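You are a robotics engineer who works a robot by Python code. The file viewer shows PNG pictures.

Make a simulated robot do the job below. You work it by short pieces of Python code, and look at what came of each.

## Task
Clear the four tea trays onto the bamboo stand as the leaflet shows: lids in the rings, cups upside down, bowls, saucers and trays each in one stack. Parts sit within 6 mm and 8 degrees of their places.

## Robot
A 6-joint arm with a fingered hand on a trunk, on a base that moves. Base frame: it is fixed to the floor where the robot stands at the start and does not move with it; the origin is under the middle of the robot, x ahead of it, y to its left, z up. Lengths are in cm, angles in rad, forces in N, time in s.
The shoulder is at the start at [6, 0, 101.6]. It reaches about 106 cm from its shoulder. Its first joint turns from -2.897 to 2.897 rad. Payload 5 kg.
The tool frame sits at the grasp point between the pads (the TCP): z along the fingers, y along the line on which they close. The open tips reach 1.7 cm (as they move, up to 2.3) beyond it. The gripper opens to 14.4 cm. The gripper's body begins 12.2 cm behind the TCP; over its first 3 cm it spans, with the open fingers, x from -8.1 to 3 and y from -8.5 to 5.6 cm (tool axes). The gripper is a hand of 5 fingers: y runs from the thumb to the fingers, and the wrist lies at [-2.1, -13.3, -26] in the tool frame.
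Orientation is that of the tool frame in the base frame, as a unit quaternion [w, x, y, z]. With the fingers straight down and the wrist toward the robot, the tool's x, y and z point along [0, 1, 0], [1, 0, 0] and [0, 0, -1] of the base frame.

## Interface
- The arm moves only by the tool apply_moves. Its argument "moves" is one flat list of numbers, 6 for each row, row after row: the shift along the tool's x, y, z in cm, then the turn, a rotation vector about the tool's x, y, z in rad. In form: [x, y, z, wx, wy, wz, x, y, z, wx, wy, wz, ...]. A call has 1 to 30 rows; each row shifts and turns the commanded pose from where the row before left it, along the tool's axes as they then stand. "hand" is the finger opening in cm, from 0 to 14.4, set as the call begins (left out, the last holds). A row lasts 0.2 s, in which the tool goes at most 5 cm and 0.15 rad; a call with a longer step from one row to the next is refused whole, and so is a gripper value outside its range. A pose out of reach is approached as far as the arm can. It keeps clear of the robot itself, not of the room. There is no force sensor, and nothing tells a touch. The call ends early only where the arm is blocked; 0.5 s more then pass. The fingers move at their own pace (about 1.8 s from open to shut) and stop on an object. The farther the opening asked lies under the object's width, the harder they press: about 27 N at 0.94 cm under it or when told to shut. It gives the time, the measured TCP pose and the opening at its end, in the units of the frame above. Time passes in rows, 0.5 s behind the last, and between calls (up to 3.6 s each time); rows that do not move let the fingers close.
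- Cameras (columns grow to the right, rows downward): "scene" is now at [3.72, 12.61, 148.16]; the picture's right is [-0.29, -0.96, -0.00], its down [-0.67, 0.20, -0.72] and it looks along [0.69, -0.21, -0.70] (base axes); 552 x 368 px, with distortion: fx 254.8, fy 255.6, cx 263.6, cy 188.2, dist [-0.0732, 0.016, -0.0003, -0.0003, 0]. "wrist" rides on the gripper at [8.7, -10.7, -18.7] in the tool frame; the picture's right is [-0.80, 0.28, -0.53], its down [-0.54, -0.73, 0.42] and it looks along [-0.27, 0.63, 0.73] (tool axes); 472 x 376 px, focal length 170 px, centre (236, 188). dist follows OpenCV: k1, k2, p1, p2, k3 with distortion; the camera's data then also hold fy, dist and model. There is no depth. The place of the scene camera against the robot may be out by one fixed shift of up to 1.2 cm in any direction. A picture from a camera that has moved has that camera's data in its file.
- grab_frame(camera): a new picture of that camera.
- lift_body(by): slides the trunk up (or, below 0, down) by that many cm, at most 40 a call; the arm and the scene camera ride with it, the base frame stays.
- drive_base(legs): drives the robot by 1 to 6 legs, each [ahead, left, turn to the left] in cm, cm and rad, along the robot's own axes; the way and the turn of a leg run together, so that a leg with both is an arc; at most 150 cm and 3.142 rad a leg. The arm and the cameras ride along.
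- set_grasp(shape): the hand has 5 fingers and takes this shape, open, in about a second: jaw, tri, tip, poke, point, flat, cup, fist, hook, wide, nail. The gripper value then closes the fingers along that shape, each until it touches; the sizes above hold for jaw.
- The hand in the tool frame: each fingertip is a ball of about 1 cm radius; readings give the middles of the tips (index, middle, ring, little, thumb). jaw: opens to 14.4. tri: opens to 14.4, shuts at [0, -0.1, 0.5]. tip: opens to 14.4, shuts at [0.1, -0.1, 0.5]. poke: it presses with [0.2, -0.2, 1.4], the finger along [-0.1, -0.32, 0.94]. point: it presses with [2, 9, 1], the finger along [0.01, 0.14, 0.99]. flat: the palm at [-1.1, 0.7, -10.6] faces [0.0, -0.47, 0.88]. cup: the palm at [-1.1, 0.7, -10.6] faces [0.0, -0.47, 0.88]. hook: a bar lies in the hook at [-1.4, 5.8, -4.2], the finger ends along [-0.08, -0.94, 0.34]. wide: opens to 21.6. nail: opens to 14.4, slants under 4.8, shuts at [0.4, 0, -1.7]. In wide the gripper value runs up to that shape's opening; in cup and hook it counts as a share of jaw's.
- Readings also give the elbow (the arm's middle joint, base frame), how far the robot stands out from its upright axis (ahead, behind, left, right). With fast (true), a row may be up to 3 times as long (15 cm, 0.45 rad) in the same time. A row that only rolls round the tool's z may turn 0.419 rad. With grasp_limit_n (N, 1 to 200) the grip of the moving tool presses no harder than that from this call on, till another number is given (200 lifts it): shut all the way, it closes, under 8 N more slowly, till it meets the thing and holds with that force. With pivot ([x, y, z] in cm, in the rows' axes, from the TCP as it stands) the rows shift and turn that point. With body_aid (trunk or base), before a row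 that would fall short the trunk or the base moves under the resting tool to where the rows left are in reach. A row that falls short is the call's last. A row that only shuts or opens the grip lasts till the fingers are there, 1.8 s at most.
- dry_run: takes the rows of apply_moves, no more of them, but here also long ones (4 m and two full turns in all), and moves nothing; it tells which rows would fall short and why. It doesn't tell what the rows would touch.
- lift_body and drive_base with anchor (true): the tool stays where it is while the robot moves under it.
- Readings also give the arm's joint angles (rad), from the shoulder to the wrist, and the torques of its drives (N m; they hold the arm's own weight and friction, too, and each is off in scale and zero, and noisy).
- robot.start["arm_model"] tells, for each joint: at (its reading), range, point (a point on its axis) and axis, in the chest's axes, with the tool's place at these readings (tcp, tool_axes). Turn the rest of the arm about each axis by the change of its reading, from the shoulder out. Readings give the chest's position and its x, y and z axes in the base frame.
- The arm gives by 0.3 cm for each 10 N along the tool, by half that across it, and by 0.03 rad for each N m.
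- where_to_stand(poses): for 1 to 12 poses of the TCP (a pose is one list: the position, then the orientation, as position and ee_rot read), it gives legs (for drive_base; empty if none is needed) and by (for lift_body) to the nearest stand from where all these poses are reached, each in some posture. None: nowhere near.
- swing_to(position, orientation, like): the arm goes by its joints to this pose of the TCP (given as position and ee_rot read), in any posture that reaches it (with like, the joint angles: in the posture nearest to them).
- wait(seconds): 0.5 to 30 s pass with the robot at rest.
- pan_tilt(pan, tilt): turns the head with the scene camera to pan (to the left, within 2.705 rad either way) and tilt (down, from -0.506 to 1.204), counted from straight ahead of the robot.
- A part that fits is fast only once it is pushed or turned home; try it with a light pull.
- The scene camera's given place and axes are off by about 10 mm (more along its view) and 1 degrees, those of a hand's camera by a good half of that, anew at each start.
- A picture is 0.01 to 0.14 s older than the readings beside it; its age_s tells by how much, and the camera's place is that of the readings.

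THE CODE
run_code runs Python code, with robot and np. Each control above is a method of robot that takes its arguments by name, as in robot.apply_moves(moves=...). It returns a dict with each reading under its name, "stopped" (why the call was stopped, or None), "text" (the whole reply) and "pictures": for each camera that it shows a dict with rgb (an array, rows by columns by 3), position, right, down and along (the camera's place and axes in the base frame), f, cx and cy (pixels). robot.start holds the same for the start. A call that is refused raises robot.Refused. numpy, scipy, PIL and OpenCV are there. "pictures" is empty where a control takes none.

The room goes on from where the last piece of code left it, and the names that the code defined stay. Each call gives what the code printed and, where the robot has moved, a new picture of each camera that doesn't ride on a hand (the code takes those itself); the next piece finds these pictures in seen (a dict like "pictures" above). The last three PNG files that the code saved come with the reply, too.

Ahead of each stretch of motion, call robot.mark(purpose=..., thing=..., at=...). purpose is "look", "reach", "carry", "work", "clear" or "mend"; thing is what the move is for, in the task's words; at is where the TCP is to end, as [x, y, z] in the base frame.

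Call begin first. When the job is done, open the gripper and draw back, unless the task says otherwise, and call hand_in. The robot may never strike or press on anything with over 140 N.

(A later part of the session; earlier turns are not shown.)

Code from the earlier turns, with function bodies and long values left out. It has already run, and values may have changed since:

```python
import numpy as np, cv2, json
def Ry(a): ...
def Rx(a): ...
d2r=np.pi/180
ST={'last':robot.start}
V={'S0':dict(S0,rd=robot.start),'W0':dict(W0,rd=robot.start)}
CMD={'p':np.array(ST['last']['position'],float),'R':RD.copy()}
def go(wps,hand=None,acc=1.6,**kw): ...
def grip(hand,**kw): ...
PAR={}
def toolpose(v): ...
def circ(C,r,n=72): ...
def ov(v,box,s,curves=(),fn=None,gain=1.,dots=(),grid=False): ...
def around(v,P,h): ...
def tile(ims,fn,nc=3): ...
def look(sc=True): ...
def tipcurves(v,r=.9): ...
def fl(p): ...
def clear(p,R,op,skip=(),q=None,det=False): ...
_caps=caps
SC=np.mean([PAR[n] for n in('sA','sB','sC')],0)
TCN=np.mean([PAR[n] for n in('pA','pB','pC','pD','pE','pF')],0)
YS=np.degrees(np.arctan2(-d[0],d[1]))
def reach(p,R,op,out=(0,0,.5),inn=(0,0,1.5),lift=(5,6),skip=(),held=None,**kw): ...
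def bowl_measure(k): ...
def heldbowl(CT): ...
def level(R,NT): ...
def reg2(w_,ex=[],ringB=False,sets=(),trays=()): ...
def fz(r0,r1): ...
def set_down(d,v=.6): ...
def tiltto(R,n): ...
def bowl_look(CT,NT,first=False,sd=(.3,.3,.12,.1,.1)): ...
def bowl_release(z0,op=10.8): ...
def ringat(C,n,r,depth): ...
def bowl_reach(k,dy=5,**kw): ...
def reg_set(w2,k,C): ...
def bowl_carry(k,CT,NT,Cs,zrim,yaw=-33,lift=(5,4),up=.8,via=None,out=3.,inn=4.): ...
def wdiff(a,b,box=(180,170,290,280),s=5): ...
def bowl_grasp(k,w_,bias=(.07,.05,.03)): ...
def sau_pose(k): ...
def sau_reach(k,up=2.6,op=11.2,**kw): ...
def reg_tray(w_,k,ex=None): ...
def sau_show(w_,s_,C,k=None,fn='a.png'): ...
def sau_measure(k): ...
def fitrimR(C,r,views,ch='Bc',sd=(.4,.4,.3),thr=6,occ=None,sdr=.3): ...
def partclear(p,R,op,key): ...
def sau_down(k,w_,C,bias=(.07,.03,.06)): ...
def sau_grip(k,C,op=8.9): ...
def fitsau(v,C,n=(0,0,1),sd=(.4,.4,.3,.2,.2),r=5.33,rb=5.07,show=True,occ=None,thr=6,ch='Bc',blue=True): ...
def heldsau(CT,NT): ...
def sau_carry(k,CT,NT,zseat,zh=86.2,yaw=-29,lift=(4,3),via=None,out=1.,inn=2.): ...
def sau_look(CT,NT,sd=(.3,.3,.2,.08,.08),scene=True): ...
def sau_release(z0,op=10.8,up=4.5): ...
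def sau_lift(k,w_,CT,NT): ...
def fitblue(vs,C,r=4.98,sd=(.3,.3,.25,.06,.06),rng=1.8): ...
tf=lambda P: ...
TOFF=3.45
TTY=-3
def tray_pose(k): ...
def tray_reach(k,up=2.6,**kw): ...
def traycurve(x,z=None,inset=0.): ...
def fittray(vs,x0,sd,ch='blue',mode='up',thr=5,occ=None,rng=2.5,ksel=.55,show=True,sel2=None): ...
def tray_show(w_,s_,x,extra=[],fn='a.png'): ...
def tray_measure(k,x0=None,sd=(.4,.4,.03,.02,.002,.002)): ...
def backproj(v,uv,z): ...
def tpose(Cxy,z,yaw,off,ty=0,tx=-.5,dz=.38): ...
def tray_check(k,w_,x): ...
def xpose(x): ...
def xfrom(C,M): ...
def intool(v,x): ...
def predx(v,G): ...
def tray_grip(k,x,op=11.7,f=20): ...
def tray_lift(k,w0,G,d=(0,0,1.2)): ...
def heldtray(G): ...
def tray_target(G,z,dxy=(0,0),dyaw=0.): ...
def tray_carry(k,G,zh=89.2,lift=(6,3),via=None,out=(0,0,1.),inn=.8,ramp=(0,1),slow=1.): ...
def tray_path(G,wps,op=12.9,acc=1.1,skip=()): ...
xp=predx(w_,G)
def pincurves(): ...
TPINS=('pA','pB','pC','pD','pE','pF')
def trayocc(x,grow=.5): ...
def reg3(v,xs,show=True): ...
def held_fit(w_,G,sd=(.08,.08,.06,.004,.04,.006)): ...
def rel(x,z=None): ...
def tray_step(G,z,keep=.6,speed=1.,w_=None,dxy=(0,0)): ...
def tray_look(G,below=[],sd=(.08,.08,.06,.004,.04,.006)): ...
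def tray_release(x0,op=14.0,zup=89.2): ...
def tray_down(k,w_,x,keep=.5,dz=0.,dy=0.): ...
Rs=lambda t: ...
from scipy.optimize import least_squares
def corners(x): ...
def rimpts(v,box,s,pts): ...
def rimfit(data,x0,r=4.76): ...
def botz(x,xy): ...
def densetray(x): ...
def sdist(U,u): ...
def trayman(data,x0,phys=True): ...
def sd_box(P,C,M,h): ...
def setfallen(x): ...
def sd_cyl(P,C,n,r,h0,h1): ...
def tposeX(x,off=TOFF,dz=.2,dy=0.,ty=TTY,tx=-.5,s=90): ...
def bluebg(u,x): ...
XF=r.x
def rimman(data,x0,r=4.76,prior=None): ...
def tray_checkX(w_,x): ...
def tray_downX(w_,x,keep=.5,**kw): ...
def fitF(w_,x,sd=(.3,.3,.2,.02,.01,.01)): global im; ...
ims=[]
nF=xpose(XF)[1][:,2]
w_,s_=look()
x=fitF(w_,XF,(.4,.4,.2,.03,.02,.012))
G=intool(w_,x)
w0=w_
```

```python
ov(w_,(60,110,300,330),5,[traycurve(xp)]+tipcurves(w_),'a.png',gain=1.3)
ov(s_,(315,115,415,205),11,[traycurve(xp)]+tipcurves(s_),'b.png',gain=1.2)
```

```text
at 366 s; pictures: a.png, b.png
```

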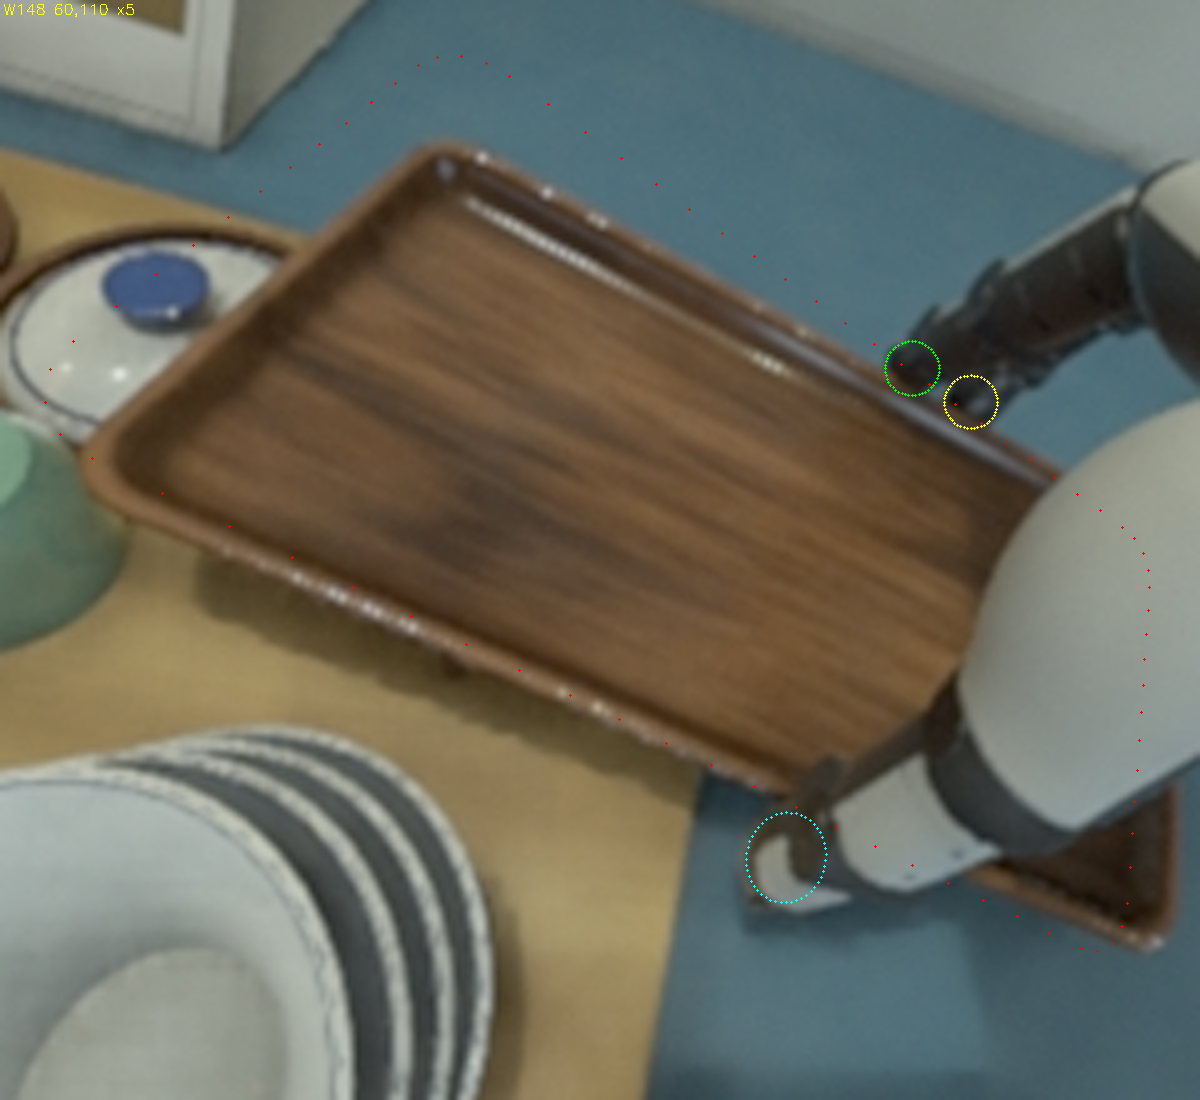

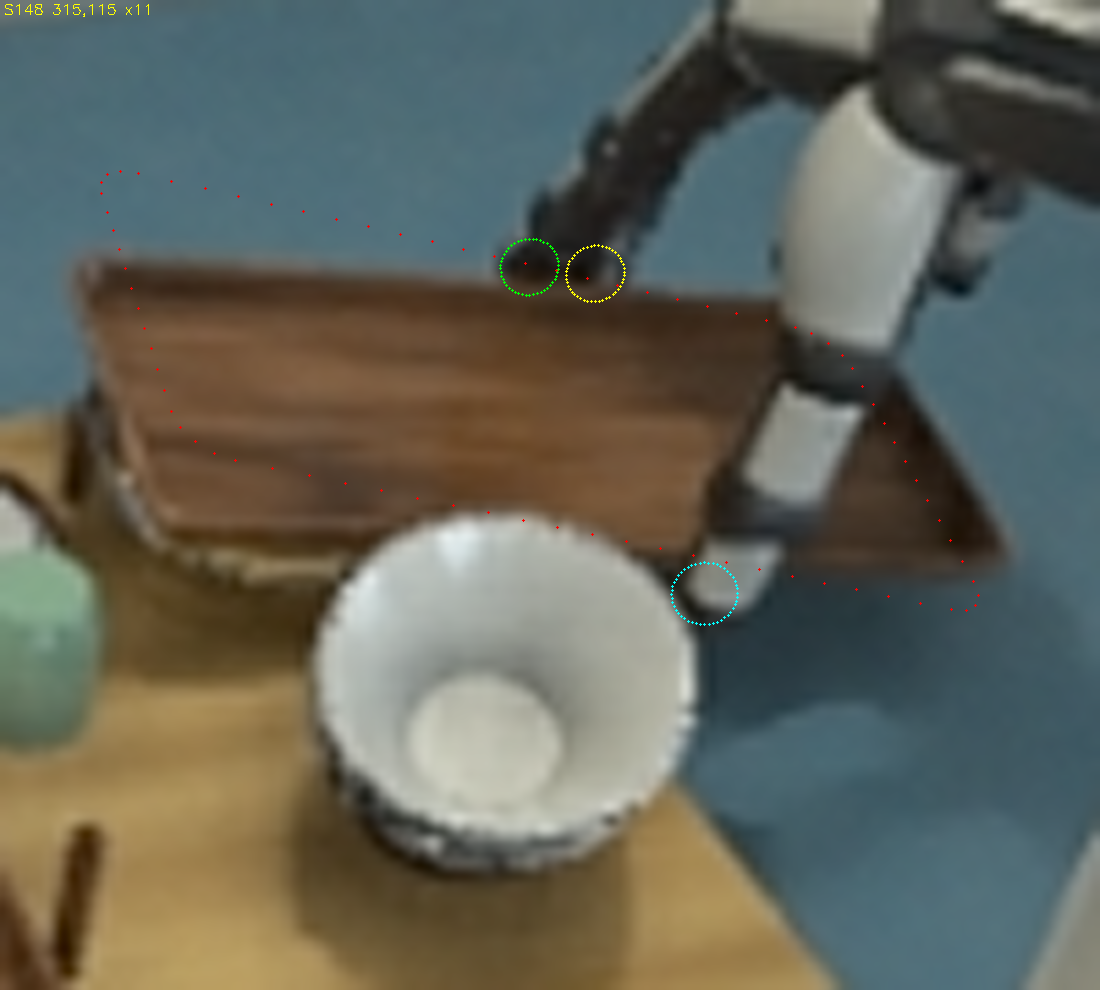

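```python
def droopG(G,a):
    Rr=Ry(a*d2r); piv=np.array([0,0,.3]); return (Rr@(G[0]-piv)+piv,Rr@G[1])
xd=predx(w_,droopG(G,-11)); x=fitF(w_,xd,(.3,.3,.2,.02,.04,.02)); tray_checkX(w_,x); G1=intool(w_,x); XF2=x
print([round(botz(x,PAR[m]),2) for m in('sA','sB','sC')], min(botz(x,q[:2]) for q in circ([*SC,0],5.3,60)))
ov(w_,(60,110,300,330),4,[traycurve(x)]+tipcurves(w_),'a.png',gain=1.3,dots=ST['dots'][w_])
print([PAR[f'Q{j}'] for j in(1,2,3,4)],{m:PAR[m].round(1).tolist() for m in TPINS})
for z in(83.9,84.8,85.7):
    for off in(0,.5,1,1.5,2,2.5,3.45):
        p,R=tpose(TCN,z,YS,off,0,dz=.1); print(z,off,[clear(p,R,op,skip=('stackT',),det=True)[:2] for op in(13.0,13.8)])
for n in range(124,136):
    if f'W{n}' in V: print(n,np.round(toolpose(f'W{n}')[0],2),V[f'W{n}']['rd']['opening'],V[f'W{n}']['rd']['time'],np.array(V[f'W{n}']['rd']['fingertips'])[[0,1,4]].tolist())
tile([ov(f'W{n}',(60,110,300,330),2.5,[traycurve(predx(f'W{n}',G))]) for n in(129,130,131,134,139,140)],'b.png',3)
```

```text
tray [ 70.27 -34.31  86.59] yaw,tilt [-104.84    5.01   -3.25] sd [0.06 0.09 0.03] [0.42 0.56 0.5 ] [('W148', 30, 0.1, 0.4)]
tips across [ 7.18  7.33 -7.61] along [2.27 4.67 3.22] over rim [ 0.13 -0.07 -0.64] hand y in tray [0.01 1.   0.05]
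in tool [3.36 0.2  0.76] normal [ 0.13  0.05 -0.99] long axis [-0.99  0.01 -0.13]
[np.float64(86.47), np.float64(85.54), np.float64(85.54)] 85.2927911340362
[array([69.5 , 10.85]), array([68.58,  1.91]), array([68.03, -7.13]), array([ 67.95, -16.55])] {'pA': [51.7, 11.8], 'pB': [59.4, 15.8], 'pC': [66.4, 11.0], 'pD': [65.3, -9.0], 'pE': [57.7, -13.0], 'pF': [50.6, -8.2]}
83.9 0 [[(-0.78, 'pcup2', 'indextip'), (1.06, 'stand', 'thumbtip')], [(-1.12, 'pcup2', 'indextip'), (1.06, 'stand', 'thumbtip')]]
83.9 0.5 [[(-0.77, 'pcup2', 'indextip'), (1.06, 'stand', 'thumbtip')], [(-1.12, 'pcup2', 'indextip'), (1.06, 'stand', 'thumbtip')]]
83.9 1 [[(-0.67, 'pcup2', 'indextip'), (1.06, 'stand', 'thumbtip')], [(-1.0, 'pcup2', 'indextip'), (1.06, 'stand', 'thumbtip')]]
83.9 1.5 [[(-0.48, 'pcup2', 'indextip'), (1.06, 'stand', 'thumbtip')], [(-0.77, 'pcup2', 'indextip'), (1.06, 'stand', 'thumbtip')]]
83.9 2 [[(-0.23, 'pcup2', 'indextip'), (1.06, 'stand', 'thumbtip')], [(-0.46, 'pcup2', 'indextip'), (1.06, 'stand', 'thumbtip')]]
83.9 2.5 [[(0.08, 'pcup2', 'indextip'), (1.06, 'stand', 'thumbtip')], [(-0.12, 'pcup2', 'indextip'), (1.06, 'stand', 'thumbtip')]]
83.9 3.45 [[(0.76, 'pcup3', 'middletip'), (0.78, 'pcup2', 'indextip')], [(0.6, 'pcup3', 'middletip'), (0.61, 'pcup2', 'indextip')]]
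84.8 0 [[(-0.54, 'pcup2', 'indextip'), (1.96, 'stand', 'thumbtip')], [(-0.89, 'pcup2', 'indextip'), (1.96, 'stand', 'thumbtip')]]
84.8 0.5 [[(-0.53, 'pcup2', 'indextip'), (1.96, 'stand', 'thumbtip')], [(-0.87, 'pcup2', 'indextip'), (1.96, 'stand', 'thumbtip')]]
84.8 1 [[(-0.43, 'pcup2', 'indextip'), (1.96, 'stand', 'thumbtip')], [(-0.76, 'pcup2', 'indextip'), (1.96, 'stand', 'thumbtip')]]
84.8 1.5 [[(-0.24, 'pcup2', 'indextip'), (1.96, 'stand', 'thumbtip')], [(-0.55, 'pcup2', 'indextip'), (1.96, 'stand', 'thumbtip')]]
84.8 2 [[(0.03, 'pcup2', 'indextip'), (1.96, 'stand', 'thumbtip')], [(-0.27, 'pcup2', 'indextip'), (1.96, 'stand', 'thumbtip')]]
84.8 2.5 [[(0.34, 'pcup2', 'indextip'), (1.76, 'pcup3', 'middletip')], [(0.08, 'pcup2', 'indextip'), (1.61, 'pcup3', 'middletip')]]
84.8 3.45 [[(0.98, 'pcup3', 'middletip'), (1.02, 'pcup2', 'indextip')], [(0.78, 'pcup3', 'middletip'), (0.83, 'pcup2', 'indextip')]]
85.7 0 [[(-0.24, 'pcup2', 'indextip'), (2.86, 'stand', 'thumbtip')], [(-0.6, 'pcup2', 'indextip'), (2.86, 'stand', 'thumbtip')]]
85.7 0.5 [[(-0.22, 'pcup2', 'indextip'), (2.86, 'stand', 'thumbtip')], [(-0.58, 'pcup2', 'indextip'), (2.86, 'stand', 'thumbtip')]]
85.7 1 [[(-0.12, 'pcup2', 'indextip'), (2.86, 'stand', 'thumbtip')], [(-0.46, 'pcup2', 'indextip'), (2.86, 'stand', 'thumbtip')]]
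85.7 1.5 [[(0.05, 'pcup2', 'indextip'), (2.82, 'pcup3', 'middletip')], [(-0.27, 'pcup2', 'indextip'), (2.65, 'pcup3', 'middletip')]]
85.7 2 [[(0.29, 'pcup2', 'indextip'), (2.37, 'pcup3', 'middletip')], [(-0.0, 'pcup2', 'indextip'), (2.2, 'pcup3', 'middletip')]]
85.7 2.5 [[(0.58, 'pcup2', 'indextip'), (1.94, 'pcup3', 'middletip')], [(0.31, 'pcup2', 'indextip'), (1.75, 'pcup3', 'middletip')]]
85.7 3.45 [[(1.17, 'pcup3', 'middletip'), (1.25, 'pcup2', 'indextip')], [(0.94, 'pcup3', 'middletip'), (1.02, 'pcup2', 'indextip')]]
124 [ 89.65 -35.99  84.56] 14.18 306.8 [[1.28, 8.07, 0.51], [-1.26, 8.21, 0.47], [0.03, -8.32, 0.33]]
125 [ 89.65 -35.99  84.56] 14.18 306.8 [[1.28, 8.07, 0.51], [-1.26, 8.21, 0.47], [0.03, -8.32, 0.33]]
126 [ 89.97 -41.65  83.6 ] 14.18 308.1 [[1.28, 8.07, 0.51], [-1.26, 8.21, 0.47], [0.03, -8.32, 0.33]]
127 [ 89.97 -41.65  83.6 ] 14.18 308.1 [[1.28, 8.07, 0.51], [-1.26, 8.21, 0.47], [0.03, -8.32, 0.33]]
128 [ 90.02 -42.13  81.93] 14.18 309.2 [[1.28, 8.07, 0.51], [-1.26, 8.21, 0.47], [0.03, -8.32, 0.33]]
129 [ 89.93 -42.18  81.96] 12.88 310.1 [[1.26, 7.29, 0.65], [-1.19, 7.42, 0.69], [-0.06, -7.48, 0.48]]
130 [ 89.52 -41.9   83.27] 12.79 311.7 [[1.26, 7.29, 0.65], [-1.17, 7.31, 0.53], [-0.02, -7.52, 0.41]]
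131 [58.12 -2.27 89.62] 12.8 316.6 [[1.35, 7.25, 0.63], [-1.17, 7.31, 0.53], [-0.02, -7.52, 0.41]]
132 [58.39 -1.96 87.76] 12.8 317.5 [[1.35, 7.25, 0.63], [-1.17, 7.31, 0.53], [-0.02, -7.52, 0.41]]
133 [58.31 -1.88 85.63] 12.8 318.5 [[1.35, 7.25, 0.63], [-1.17, 7.31, 0.53], [-0.02, -7.52, 0.41]]
134 [58.36 -1.91 83.46] 12.81 319.4 [[1.35, 7.25, 0.63], [-1.17, 7.31, 0.53], [-0.02, -7.52, 0.41]]
135 [58.13 -2.03 89.47] 13.78 322.3 [[1.15, 7.68, 0.64], [-1.18, 8.03, 0.47], [-0.03, -8.03, 0.39]]
at 366 s; pictures: a.png, b.png
```

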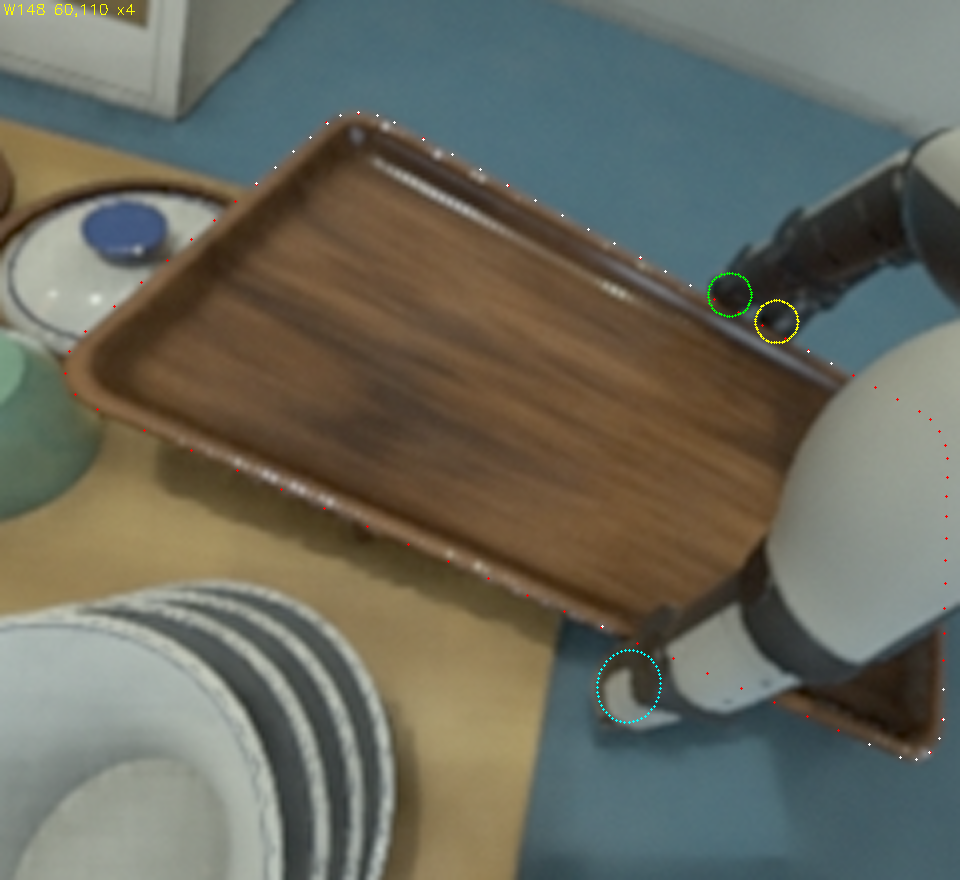

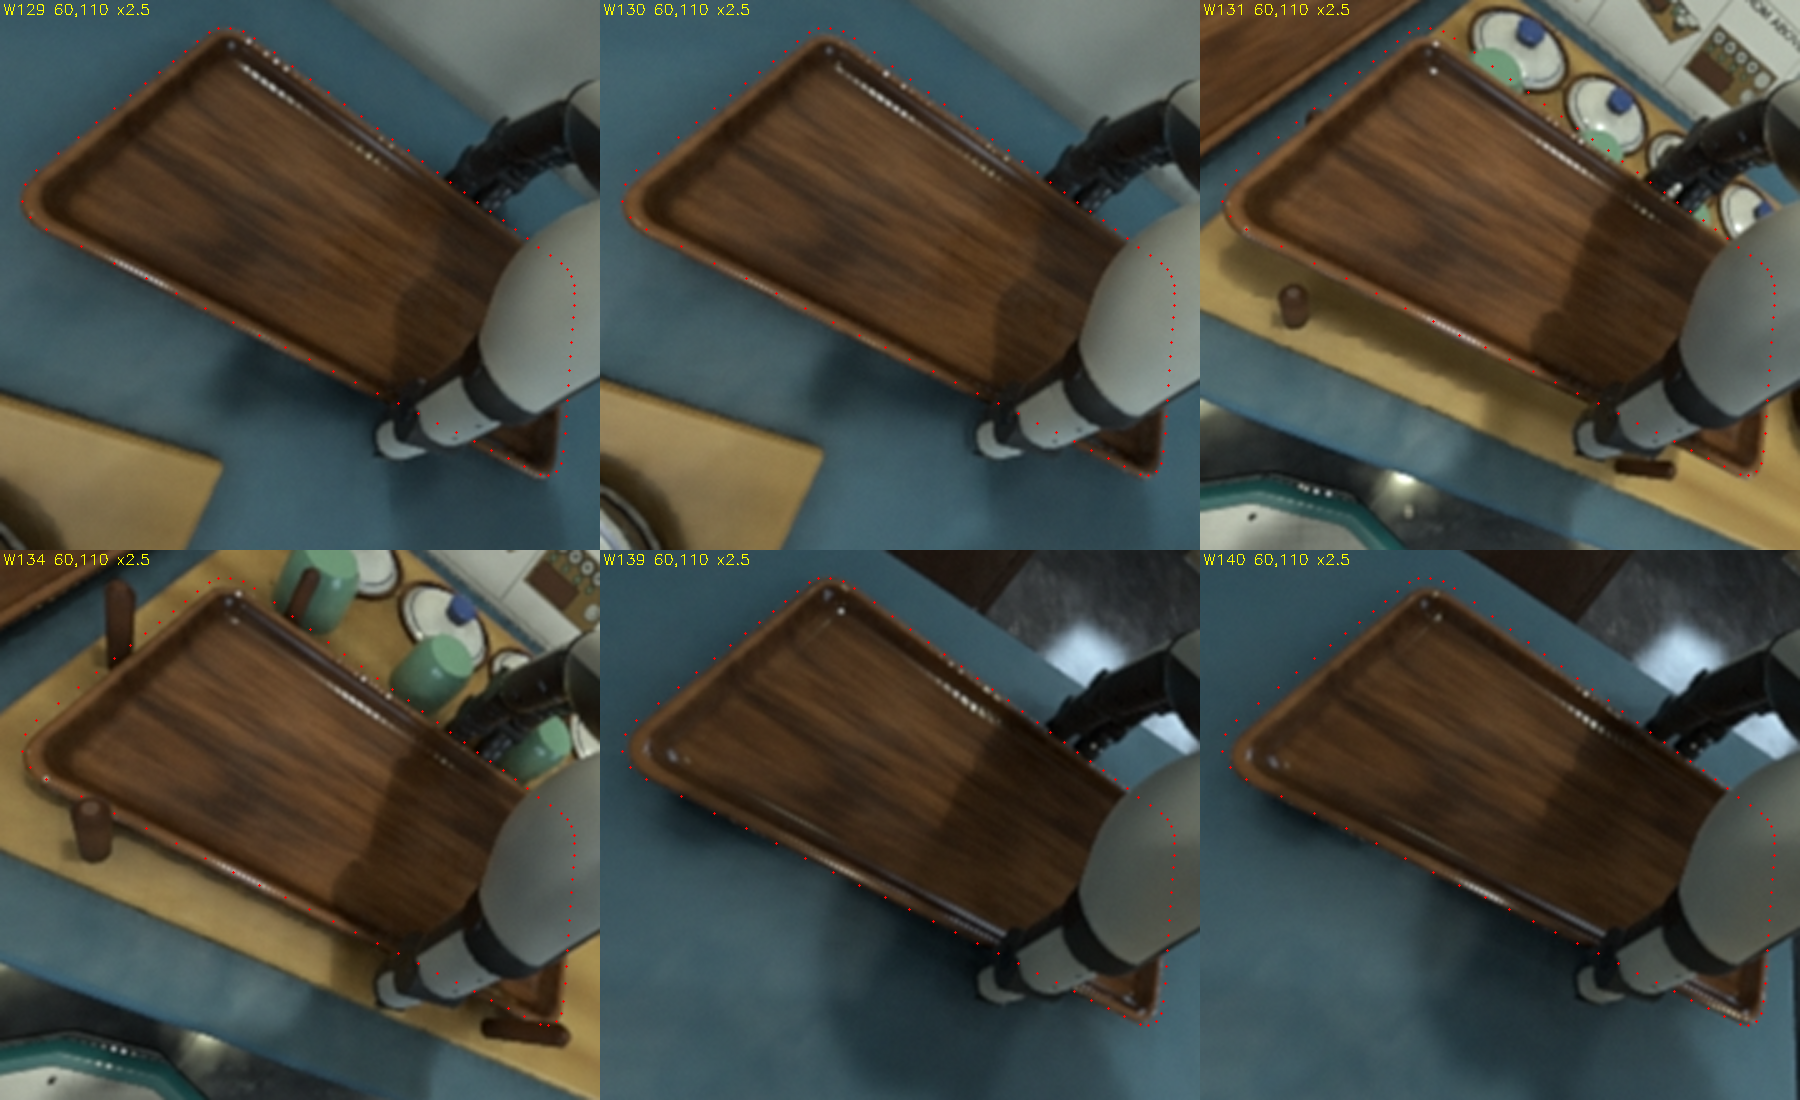

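```python
last=None
for n in range(60,149):
    v=f'W{n}'
    if v not in V: continue
    rd=V[v]['rd']; T_=np.array(rd['fingertips']); key=(rd['opening'],T_.tobytes())
    if key==last: continue
    last=key
    print(n,rd['time'],rd['shape'],rd['opening'],'gap',round((T_[0,1]+T_[1,1])/2-T_[4,1],2),'d',round((T_[0,1]+T_[1,1])/2-T_[4,1]-rd['opening'],2),T_[[0,1,4],1],T_[[0,1,4],2],'z',round(rd['position'][2],1),np.array(rd['joint torques'])[[1,3,4,5,6]])
print(ST['last']['text'])
```

```text
57 0.54 0.51] z 86.5 [-21.81 -17.9    0.53  -1.83  -0.07]
65 189.2 tri 8.29 gap 10.4 d 2.11 [ 4.99  4.93 -5.44] [0.57 0.58 0.51] z 88.6 [-17.96 -17.86   0.37  -1.94  -0.02]
67 191.2 tri 7.84 gap 10.0 d 2.16 [ 4.82  4.77 -5.2 ] [0.55 0.58 0.49] z 86.4 [-18.45 -18.26   0.45  -1.97  -0.01]
68 193.8 tri 10.5 gap 12.6 d 2.11 [ 6.23  6.3  -6.34] [0.58 0.51 0.41] z 89.3 [-16.38 -18.04   0.48  -1.75  -0.12]
70 195.9 tri 11.08 gap 13.32 d 2.24 [ 6.66  6.65 -6.67] [0.63 0.6  0.46] z 86.9 [-15.77 -17.21   0.81  -0.64  -0.05]
71 197.0 tri 8.36 gap 10.56 d 2.2 [ 5.1   5.   -5.51] [0.63 0.45 0.38] z 86.9 [-15.37 -17.49   0.95  -0.65  -0.06]
72 198.7 tri 8.31 gap 10.56 d 2.25 [ 5.11  5.   -5.51] [0.6  0.45 0.38] z 87.2 [-17.41 -18.04   0.54  -1.93  -0.09]
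73 199.3 tri 8.31 gap 10.46 d 2.14 [ 5.11  5.   -5.4 ] [0.6  0.45 0.48] z 86.4 [-18.02 -17.75   0.5   -1.87  -0.07]
74 202.0 tri 10.8 gap 13.0 d 2.19 [ 6.4   6.39 -6.6 ] [0.61 0.56 0.42] z 89.9 [-16.36 -17.92   0.55  -1.84  -0.11]
75 204.6 tri 11.0 gap 13.18 d 2.18 [ 6.52  6.44 -6.7 ] [0.63 0.51 0.54] z 89.6 [-36.96 -18.2    0.52  -1.78  -0.05]
77 208.2 tri 8.57 gap 10.69 d 2.12 [ 5.12  5.2  -5.53] [0.62 0.55 0.43] z 86.7 [-37.69 -18.57   0.51  -1.96  -0.04]
78 212.0 tri 8.56 gap 10.73 d 2.17 [ 5.2   5.2  -5.53] [0.61 0.55 0.43] z 88.8 [-17.49 -18.2    0.46  -1.99  -0.08]
80 213.4 tri 8.32 gap 10.52 d 2.2 [ 5.12  4.99 -5.46] [0.55 0.52 0.39] z 87.8 [-17.25 -18.04   0.36  -1.87  -0.04]
81 215.9 tri 10.8 gap 12.9 d 2.1 [ 6.42  6.36 -6.51] [0.59 0.49 0.39] z 91.2 [-17.97 -17.99   0.45  -1.83  -0.09]
82 219.1 tri 11.0 gap 13.1 d 2.11 [ 6.45  6.48 -6.64] [0.63 0.44 0.35] z 90.0 [-36.51 -18.35   0.37  -1.71  -0.13]
84 221.6 tri 8.62 gap 10.7 d 2.08 [ 5.21  5.12 -5.53] [0.6  0.43 0.37] z 86.6 [-37.85 -18.99   0.46  -1.89  -0.05]
85 224.6 tri 8.56 gap 10.7 d 2.13 [ 5.21  5.12 -5.53] [0.6  0.43 0.37] z 89.9 [-17.86 -18.3    0.51  -1.98  -0.1 ]
87 228.5 tri 10.9 gap 12.94 d 2.04 [ 6.34  6.47 -6.54] [0.52 0.42 0.38] z 92.5 [-16.1  -18.32   0.35  -1.78  -0.14]
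88 233.6 tri 11.06 gap 13.24 d 2.18 [ 6.58  6.5  -6.7 ] [0.6  0.49 0.37] z 90.0 [-33.65 -18.64   0.47  -1.79  -0.09]
90 236.0 tri 8.58 gap 10.65 d 2.07 [ 5.28  5.24 -5.39] [0.62 0.54 0.43] z 86.7 [-34.81 -18.6    0.5   -1.94  -0.07]
91 241.8 tri 8.52 gap 10.57 d 2.05 [ 5.2   5.15 -5.39] [0.61 0.65 0.43] z 90.8 [-16.79 -18.58   0.34  -1.83  -0.04]
92 242.5 tri 8.52 gap 10.5 d 1.99 [ 5.2   5.15 -5.33] [0.61 0.65 0.4 ] z 90.5 [-17.17 -17.9    0.48  -1.97  -0.06]
93 244.9 tri 10.78 gap 12.86 d 2.08 [ 6.28  6.38 -6.53] [0.59 0.54 0.4 ] z 93.9 [-15.71 -18.31   0.33  -1.84  -0.06]
94 248.2 tri 11.25 gap 13.3 d 2.05 [ 6.59  6.58 -6.72] [0.61 0.54 0.43] z 84.9 [-36.8  -18.44  -1.39  -1.77  -0.09]
95 249.4 tri 11.25 gap 13.24 d 1.98 [ 6.45  6.58 -6.72] [0.67 0.54 0.43] z 82.5 [-36.72 -17.47  -1.21  -1.91  -0.03]
96 250.7 tri 9.66 gap 11.68 d 2.02 [ 5.77  5.66 -5.97] [0.55 0.5  0.39] z 82.3 [-35.79 -17.28  -1.15  -1.46  -0.21]
97 251.8 tri 9.11 gap 11.24 d 2.13 [ 5.73  5.47 -5.64] [0.49 0.53 0.4 ] z 84.4 [-37.89 -18.86  -1.3   -1.88  -0.12]
99 254.0 tri 9.0 gap 11.26 d 2.26 [ 5.83  5.21 -5.74] [0.56 0.56 0.38] z 86.3 [-24.91 -18.33   0.47  -1.66  -0.03]
100 255.1 tri 9.0 gap 11.28 d 2.28 [ 5.83  5.36 -5.69] [0.56 0.62 0.44] z 84.5 [-25.63 -17.73   0.68  -1.86  -0.14]
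101 256.0 tri 8.98 gap 11.23 d 2.25 [ 5.83  5.25 -5.69] [0.56 0.54 0.44] z 83.3 [-24.26 -15.72   0.31  -1.59  -0.14]
102 258.8 tri 10.7 gap 13.02 d 2.32 [ 6.39  6.45 -6.6 ] [0.51 0.62 0.35] z 87.7 [-24.21 -17.94   0.17  -2.06  -0.1 ]
103 261.5 tri 10.85 gap 13.21 d 2.36 [ 6.47  6.47 -6.74] [0.51 0.57 0.41] z 85.0 [-37.4  -18.47   0.41  -1.91  -0.04]
104 262.6 tri 10.84 gap 13.21 d 2.37 [ 6.47  6.47 -6.74] [0.51 0.57 0.41] z 82.5 [-37.01 -18.04   0.5   -1.9    0.  ]
105 263.7 tri 9.87 gap 11.85 d 1.98 [ 5.72  5.8  -6.09] [0.61 0.57 0.49] z 82.5 [-37.06 -18.59   0.44  -1.91  -0.1 ]
106 264.7 tri 9.79 gap 11.73 d 1.94 [ 5.72  5.8  -5.97] [0.61 0.57 0.4 ] z 84.5 [-36.82 -19.07   0.31  -1.86  -0.1 ]
107 267.6 tri 9.74 gap 11.73 d 1.99 [ 5.72  5.8  -5.97] [0.61 0.57 0.4 ] z 86.6 [-25.54 -17.83   0.34  -2.    -0.12]
108 269.2 tri 9.96 gap 11.77 d 1.81 [ 5.72  5.72 -6.05] [0.61 0.57 0.51] z 84.4 [-24.83 -16.53   0.16  -1.7   -0.12]
109 271.7 tri 10.99 gap 12.84 d 1.85 [ 6.24  6.43 -6.5 ] [0.54 0.62 0.44] z 88.8 [-24.22 -17.71   0.15  -2.1   -0.12]
110 276.1 tri 11.4 gap 13.22 d 1.81 [ 6.55  6.52 -6.68] [0.53 0.67 0.48] z 85.5 [-20.43 -16.98   0.17  -2.06  -0.03]
112 278.6 tri 9.68 gap 11.86 d 2.18 [ 5.83  5.8  -6.04] [0.54 0.48 0.43] z 82.5 [-21.74 -17.19   0.09  -2.12  -0.09]
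113 279.6 tri 9.64 gap 11.86 d 2.22 [ 5.83  5.8  -6.04] [0.54 0.48 0.43] z 84.6 [-21.53 -17.85   0.07  -2.    -0.1 ]
114 283.9 tri 9.81 gap 11.8 d 1.98 [ 5.83  5.8  -5.98] [0.54 0.48 0.34] z 86.8 [-25.4  -17.88   0.16  -2.06  -0.04]
116 287.4 tri 10.92 gap 12.94 d 2.03 [ 6.39  6.38 -6.56] [0.61 0.46 0.43] z 89.0 [-25.12 -18.33  -0.02  -2.02  -0.04]
117 292.4 tri 11.29 gap 13.38 d 2.1 [ 6.56  6.57 -6.82] [0.51 0.52 0.39] z 85.5 [-34.32 -18.24   0.64  -1.7   -0.09]
119 294.8 tri 9.64 gap 11.7 d 2.05 [ 5.8   5.89 -5.85] [0.6  0.62 0.36] z 82.5 [-35.   -18.48   0.55  -1.79  -0.03]
120 296.5 tri 9.62 gap 11.7 d 2.08 [ 5.8   5.89 -5.85] [0.6  0.62 0.36] z 84.8 [-35.04 -18.36   0.47  -1.75  -0.03]
121 301.6 tri 9.37 gap 11.7 d 2.34 [ 5.8   5.79 -5.91] [0.6  0.58 0.4 ] z 86.6 [-24.78 -18.26   0.21  -1.97  -0.07]
122 302.3 tri 9.33 gap 11.72 d 2.39 [ 5.8   5.8  -5.92] [0.6  0.52 0.38] z 85.5 [-25.47 -17.51   0.3   -1.95  -0.09]
123 304.7 tri 10.52 gap 12.92 d 2.4 [ 6.38  6.44 -6.51] [0.57 0.51 0.43] z 89.6 [-23.79 -18.01  -0.02  -1.99  -0.09]
124 306.8 tri 14.18 gap 16.46 d 2.28 [ 8.07  8.21 -8.32] [0.51 0.47 0.33] z 84.7 [-37.78 -18.17   1.16  -1.38  -0.01]
129 310.1 tri 12.88 gap 14.84 d 1.96 [ 7.29  7.42 -7.48] [0.65 0.69 0.48] z 82.0 [-39.42 -18.07   1.27  -1.29  -0.01]
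130 311.7 tri 12.79 gap 14.82 d 2.03 [ 7.29  7.31 -7.52] [0.65 0.53 0.41] z 83.3 [-41.99 -19.12   1.57  -1.32   0.05]
131 316.6 tri 12.8 gap 14.8 d 2.0 [ 7.25  7.31 -7.52] [0.63 0.53 0.41] z 89.6 [ -9.77 -19.11   0.73  -1.97  -0.02]
134 319.4 tri 12.81 gap 14.8 d 1.99 [ 7.25  7.31 -7.52] [0.63 0.53 0.41] z 83.6 [-11.16 -18.07   0.65  -1.76  -0.06]
135 322.3 tri 13.78 gap 15.88 d 2.1 [ 7.68  8.03 -8.03] [0.64 0.47 0.39] z 89.4 [ -8.54 -18.16   0.55  -1.69  -0.07]
136 327.0 tri 13.53 gap 16.32 d 2.79 [ 8.11  8.15 -8.19] [0.54 0.48 0.3 ] z 84.6 [-34.14 -17.3   -2.01  -1.17  -0.09]
139 339.9 tri 13.12 gap 14.88 d 1.77 [ 7.54  7.53 -7.35] [0.62 0.59 0.54] z 82.1 [-32.97 -15.99  -1.89  -1.14  -0.04]
140 340.8 tri 13.12 gap 14.86 d 1.74 [ 7.48  7.53 -7.35] [0.59 0.59 0.54] z 83.3 [-35.16 -18.58  -2.07  -1.26  -0.06]
142 346.2 tri 11.6 gap 13.89 d 2.29 [ 6.88  6.88 -7.01] [0.48 0.48 0.36] z 89.8 [ -8.89 -17.96   0.57  -1.72  -0.11]
144 350.0 tri 11.61 gap 13.89 d 2.28 [ 6.88  6.88 -7.01] [0.48 0.48 0.36] z 99.1 [-12.4  -16.1   -2.28  -1.04  -0.06]
145 354.1 tri 13.76 gap 16.29 d 2.53 [ 7.9   8.22 -8.23] [0.55 0.47 0.28] z 87.2 [-28.29 -16.84   2.05   0.28  -0.09]
147 365.1 tri 13.35 gap 14.89 d 1.54 [ 7.53  7.44 -7.4 ] [0.73 0.57 0.56] z 84.6 [-27.22 -15.86   1.73   0.36  -0.12]
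148 366.3 tri 13.31 gap 14.88 d 1.57 [ 7.4   7.56 -7.4 ] [0.72 0.6  0.56] z 86.6 [-29.73 -17.33   2.4    0.19  -0.09]
time: 366.3
position: [69.02, -37.77, 86.62]
ee_rot: [-0.038, 0.789, 0.602, 0.119]
opening: 13.31
shape: tri
fingertips: [[1.16, 7.4, 0.72], [-1.25, 7.56, 0.6], [-3.6, -0.62, -9.27], [-5.36, -0.76, -10.03], [0.06, -7.4, 0.56]]
joint angles: [0.909, 0.442, 0.0, 1.546, 0.585, 0.955, -1.304]
joint torques: [0.14, -29.73, 0.0, -17.33, 2.4, 0.19, -0.09]
elbow: [28.14, -10.19, 123.57]
joints allow a turn about the tool's z of: [2.443, -1.396]
trunk travel left (down, up): [-34.0, 25.0]
robot x, y, heading: [10.59, 4.35, 0.001]
stands out: [67.9, 31.9, 31.9, 53.7]
chest position: [10.63, 4.23, 93.07]
chest axes: [[1.0, 0.0002, -0.0008], [-0.0002, 1.0, 0.0009], [0.0008, -0.0009, 1.0]]
head pan, tilt: [-0.291, 0.77]
at 366 s; pictures: none, as the robot has not moved
```

```python
p_,R_=toolpose(w_); C2,M2=xpose(XF2); gp=M2.T@(p_+R_@np.array([-.6,0,.3])-C2); print('grip point in tray',gp)
def restpose(x0,gxy,gp):
    def f(x):
        C,M=xpose(x); g=C+M@gp
        return np.r_[g[:2]-gxy,(x[3]-x0[3])*10,botz(x,PAR['sB'])-85.54,botz(x,PAR['sC'])-85.56,traycurve(x,-1.5,1.1)[:,2].min()-80.06]
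    return least_squares(f,x0).x
g0=C2+M2@gp; XR=restpose(XF2,g0[:2]+[-.2,-.1],gp); CR,MR=xpose(XR); g1=CR+MR@gp
print(XR[:3],XR[3:]/d2r,g0,g1,g1-g0, min(botz(XR,q[:2]) for q in circ([*SC,0],5.3,60)))
setfallen(XR)
for off in(0,1.5,2.6):
    p,R=tposeX(XR,off=off,dz=0.05); print(off,p,clear(p,R,14.4,skip=('trayF',),det=True))
print({k:PAR[k] for k in PAR if k[0] in 'gq' and len(k)==2}); print([k for k in PAR if k[0]!='v'])
```

```text
grip point in tray [ 3.99 -0.24 -0.08]
[ 69.97 -34.56  85.63] [-104.84   14.9    -9.5 ] [ 69.04 -38.08  86.11] [ 68.84 -38.18  84.38] [-0.2  -0.1  -1.73] 84.80687994414531
0 [ 69.92 -34.56  85.67] [(1.5, 'stackL', 'thumbtip'), (1.97, 'stand', 'thumbtip'), (2.6, 'sB', 'indextip')]
1.5 [ 69.57 -35.95  85.24] [(1.54, 'stand', 'thumbtip'), (2.52, 'stackL', 'thumbtip'), (2.84, 'table', 'thumbtip')]
2.6 [ 69.32 -36.98  84.92] [(1.37, 'stand', 'thumbtip'), (2.52, 'table', 'thumbtip'), (3.35, 'stackL', 'thumbtip')]
{'g1': array([69.31, 11.13]), 'g2': array([68.83,  1.96]), 'g3': array([68.32, -7.22]), 'g4': array([ 67.82, -16.42])}
['cS', 'cW', 'fW', 'fS', 'zs', 'hp', 'hs', 'hg', 'hr', 'hb', 'FL', 'FR', 'BR', 'BL', 'pA', 'pB', 'pC', 'pD', 'pE', 'pF', 'sA', 'sB', 'sC', 'g1', 'g2', 'g3', 'g4', 'k1', 'k2', 'k3', 'k4', 'leafBR', 'leafBL', 'leafTR', 'tipoff', 'thoff', 'rr', 'rb', 'th', 'r1', 'r2', 'r3', 'r4', 'rB', 'KN', 'LB', 'BW', 'SA', 'CU', 'L1', 'B1', 'L2', 'B2', 'L3', 'B3', 'L4', 'B4', 'C1', 'C2', 'C3', 'C4', 'GP', 'LE', 'H8', 'H9', 'R4', 'H', 'TR', 'T1', 'T2', 'T3', 'T4', 'CP', 'K', 'RM', 'CQ', 'Q1', 'Q2', 'Q3', 'Q4', 'Z', 'Y']
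at 366 s; pictures: none, as the robot has not moved
```

```python
robot.mark(purpose='mend',thing='fallen tray: set its end down and grip nearer its middle',at=fl(tposeX(XR,off=2.6,dz=.05)[0]))
go([(CMD['p']+[-.2,-.1,-1.72],None,0,.6)])
w_,s_=look(); x=fitF(w_,XR,(.3,.3,.2,.02,.03,.02)); tray_checkX(w_,x); print([round(botz(x,PAR[m]),2) for m in('sA','sB','sC')], traycurve(x,-1.5,1.1)[:,2].min())
ov(w_,(60,110,300,330),5,[traycurve(XR),traycurve(x)]+tipcurves(w_),'a.png',gain=1.3,dots=ST['dots'][w_])
ov(s_,(315,115,415,205),11,[traycurve(XR),traycurve(x)]+tipcurves(s_),'b.png',gain=1.2)
```

```text
t 367.6 p [68.95, -38.04, 84.86] err [ 0.16 -0.11  0.02] rot [ 0.33 -0.22 -0.15] open 10.32 J [0.918, 0.464, 0.0, 1.56, 0.623, 0.934, -1.344] tau [-0.48, -28.27, -0.03, -16.87, 1.92, 0.17, -0.1]
view 149: tool [ 68.86 -38.04  84.81] err [ 0.07 -0.11 -0.02] rot [ 0.17 -0.21 -0.25] tips [1.27, 6.42, 0.58] [-1.16, 6.32, 0.47] [-0.03, -6.29, 0.41]
Traceback (most recent call last):
  File "code214", line 3, in <module>
    w_,s_=look(); x=fitF(w_,XR,(.3,.3,.2,.02,.03,.02)); tray_checkX(w_,x); print([round(botz(x,PAR[m]),2) for m in('sA','sB','sC')], traycurve(x,-1.5,1.1)[:,2].min())
                    ~~~~^^^^^^^^^^^^^^^^^^^^^^^^^^^^^^
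  File "code206", line 17, in fitF
    return fittray([w_],x,sd,sel2=sel2)
  File "code166", line 19, in fittray
    if show: print('tray',x[:3],'yaw,tilt',x[3:]/d2r,'sd',SD['Z'][:3],SD['Z'][3:]/d2r,[(k[0],len(OBS[k]['idx']),round(float(np.mean(resid(k))),1),round(float(np.sqrt(np.mean(resid(k)**2))),1)) for k in keys])
                                                          ~~^^^^^
KeyError: 'Z'
at 368 s; pictures: scene
```

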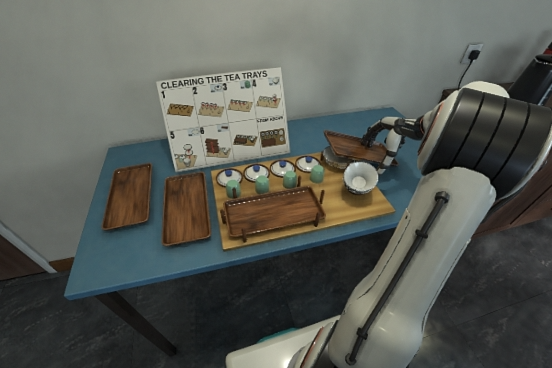

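```python
ov(w_,(40,70,320,350),4.5,[traycurve(XR)]+tipcurves(w_),'a.png',gain=1.3)
ov(s_,(315,110,415,205),11,[traycurve(XR)]+tipcurves(s_),'b.png',gain=1.2)
w2,s2=look(); 
ov(w2,(40,70,320,350),4.5,[traycurve(XR)]+tipcurves(w2),'c.png',gain=1.3)
```

```text
view 150: tool [ 68.86 -38.04  84.81] err [ 0.07 -0.11 -0.02] rot [ 0.17 -0.21 -0.25] tips [1.27, 6.42, 0.58] [-1.16, 6.32, 0.47] [-0.03, -6.29, 0.41]
at 368 s; pictures: a.png, b.png, c.png
```

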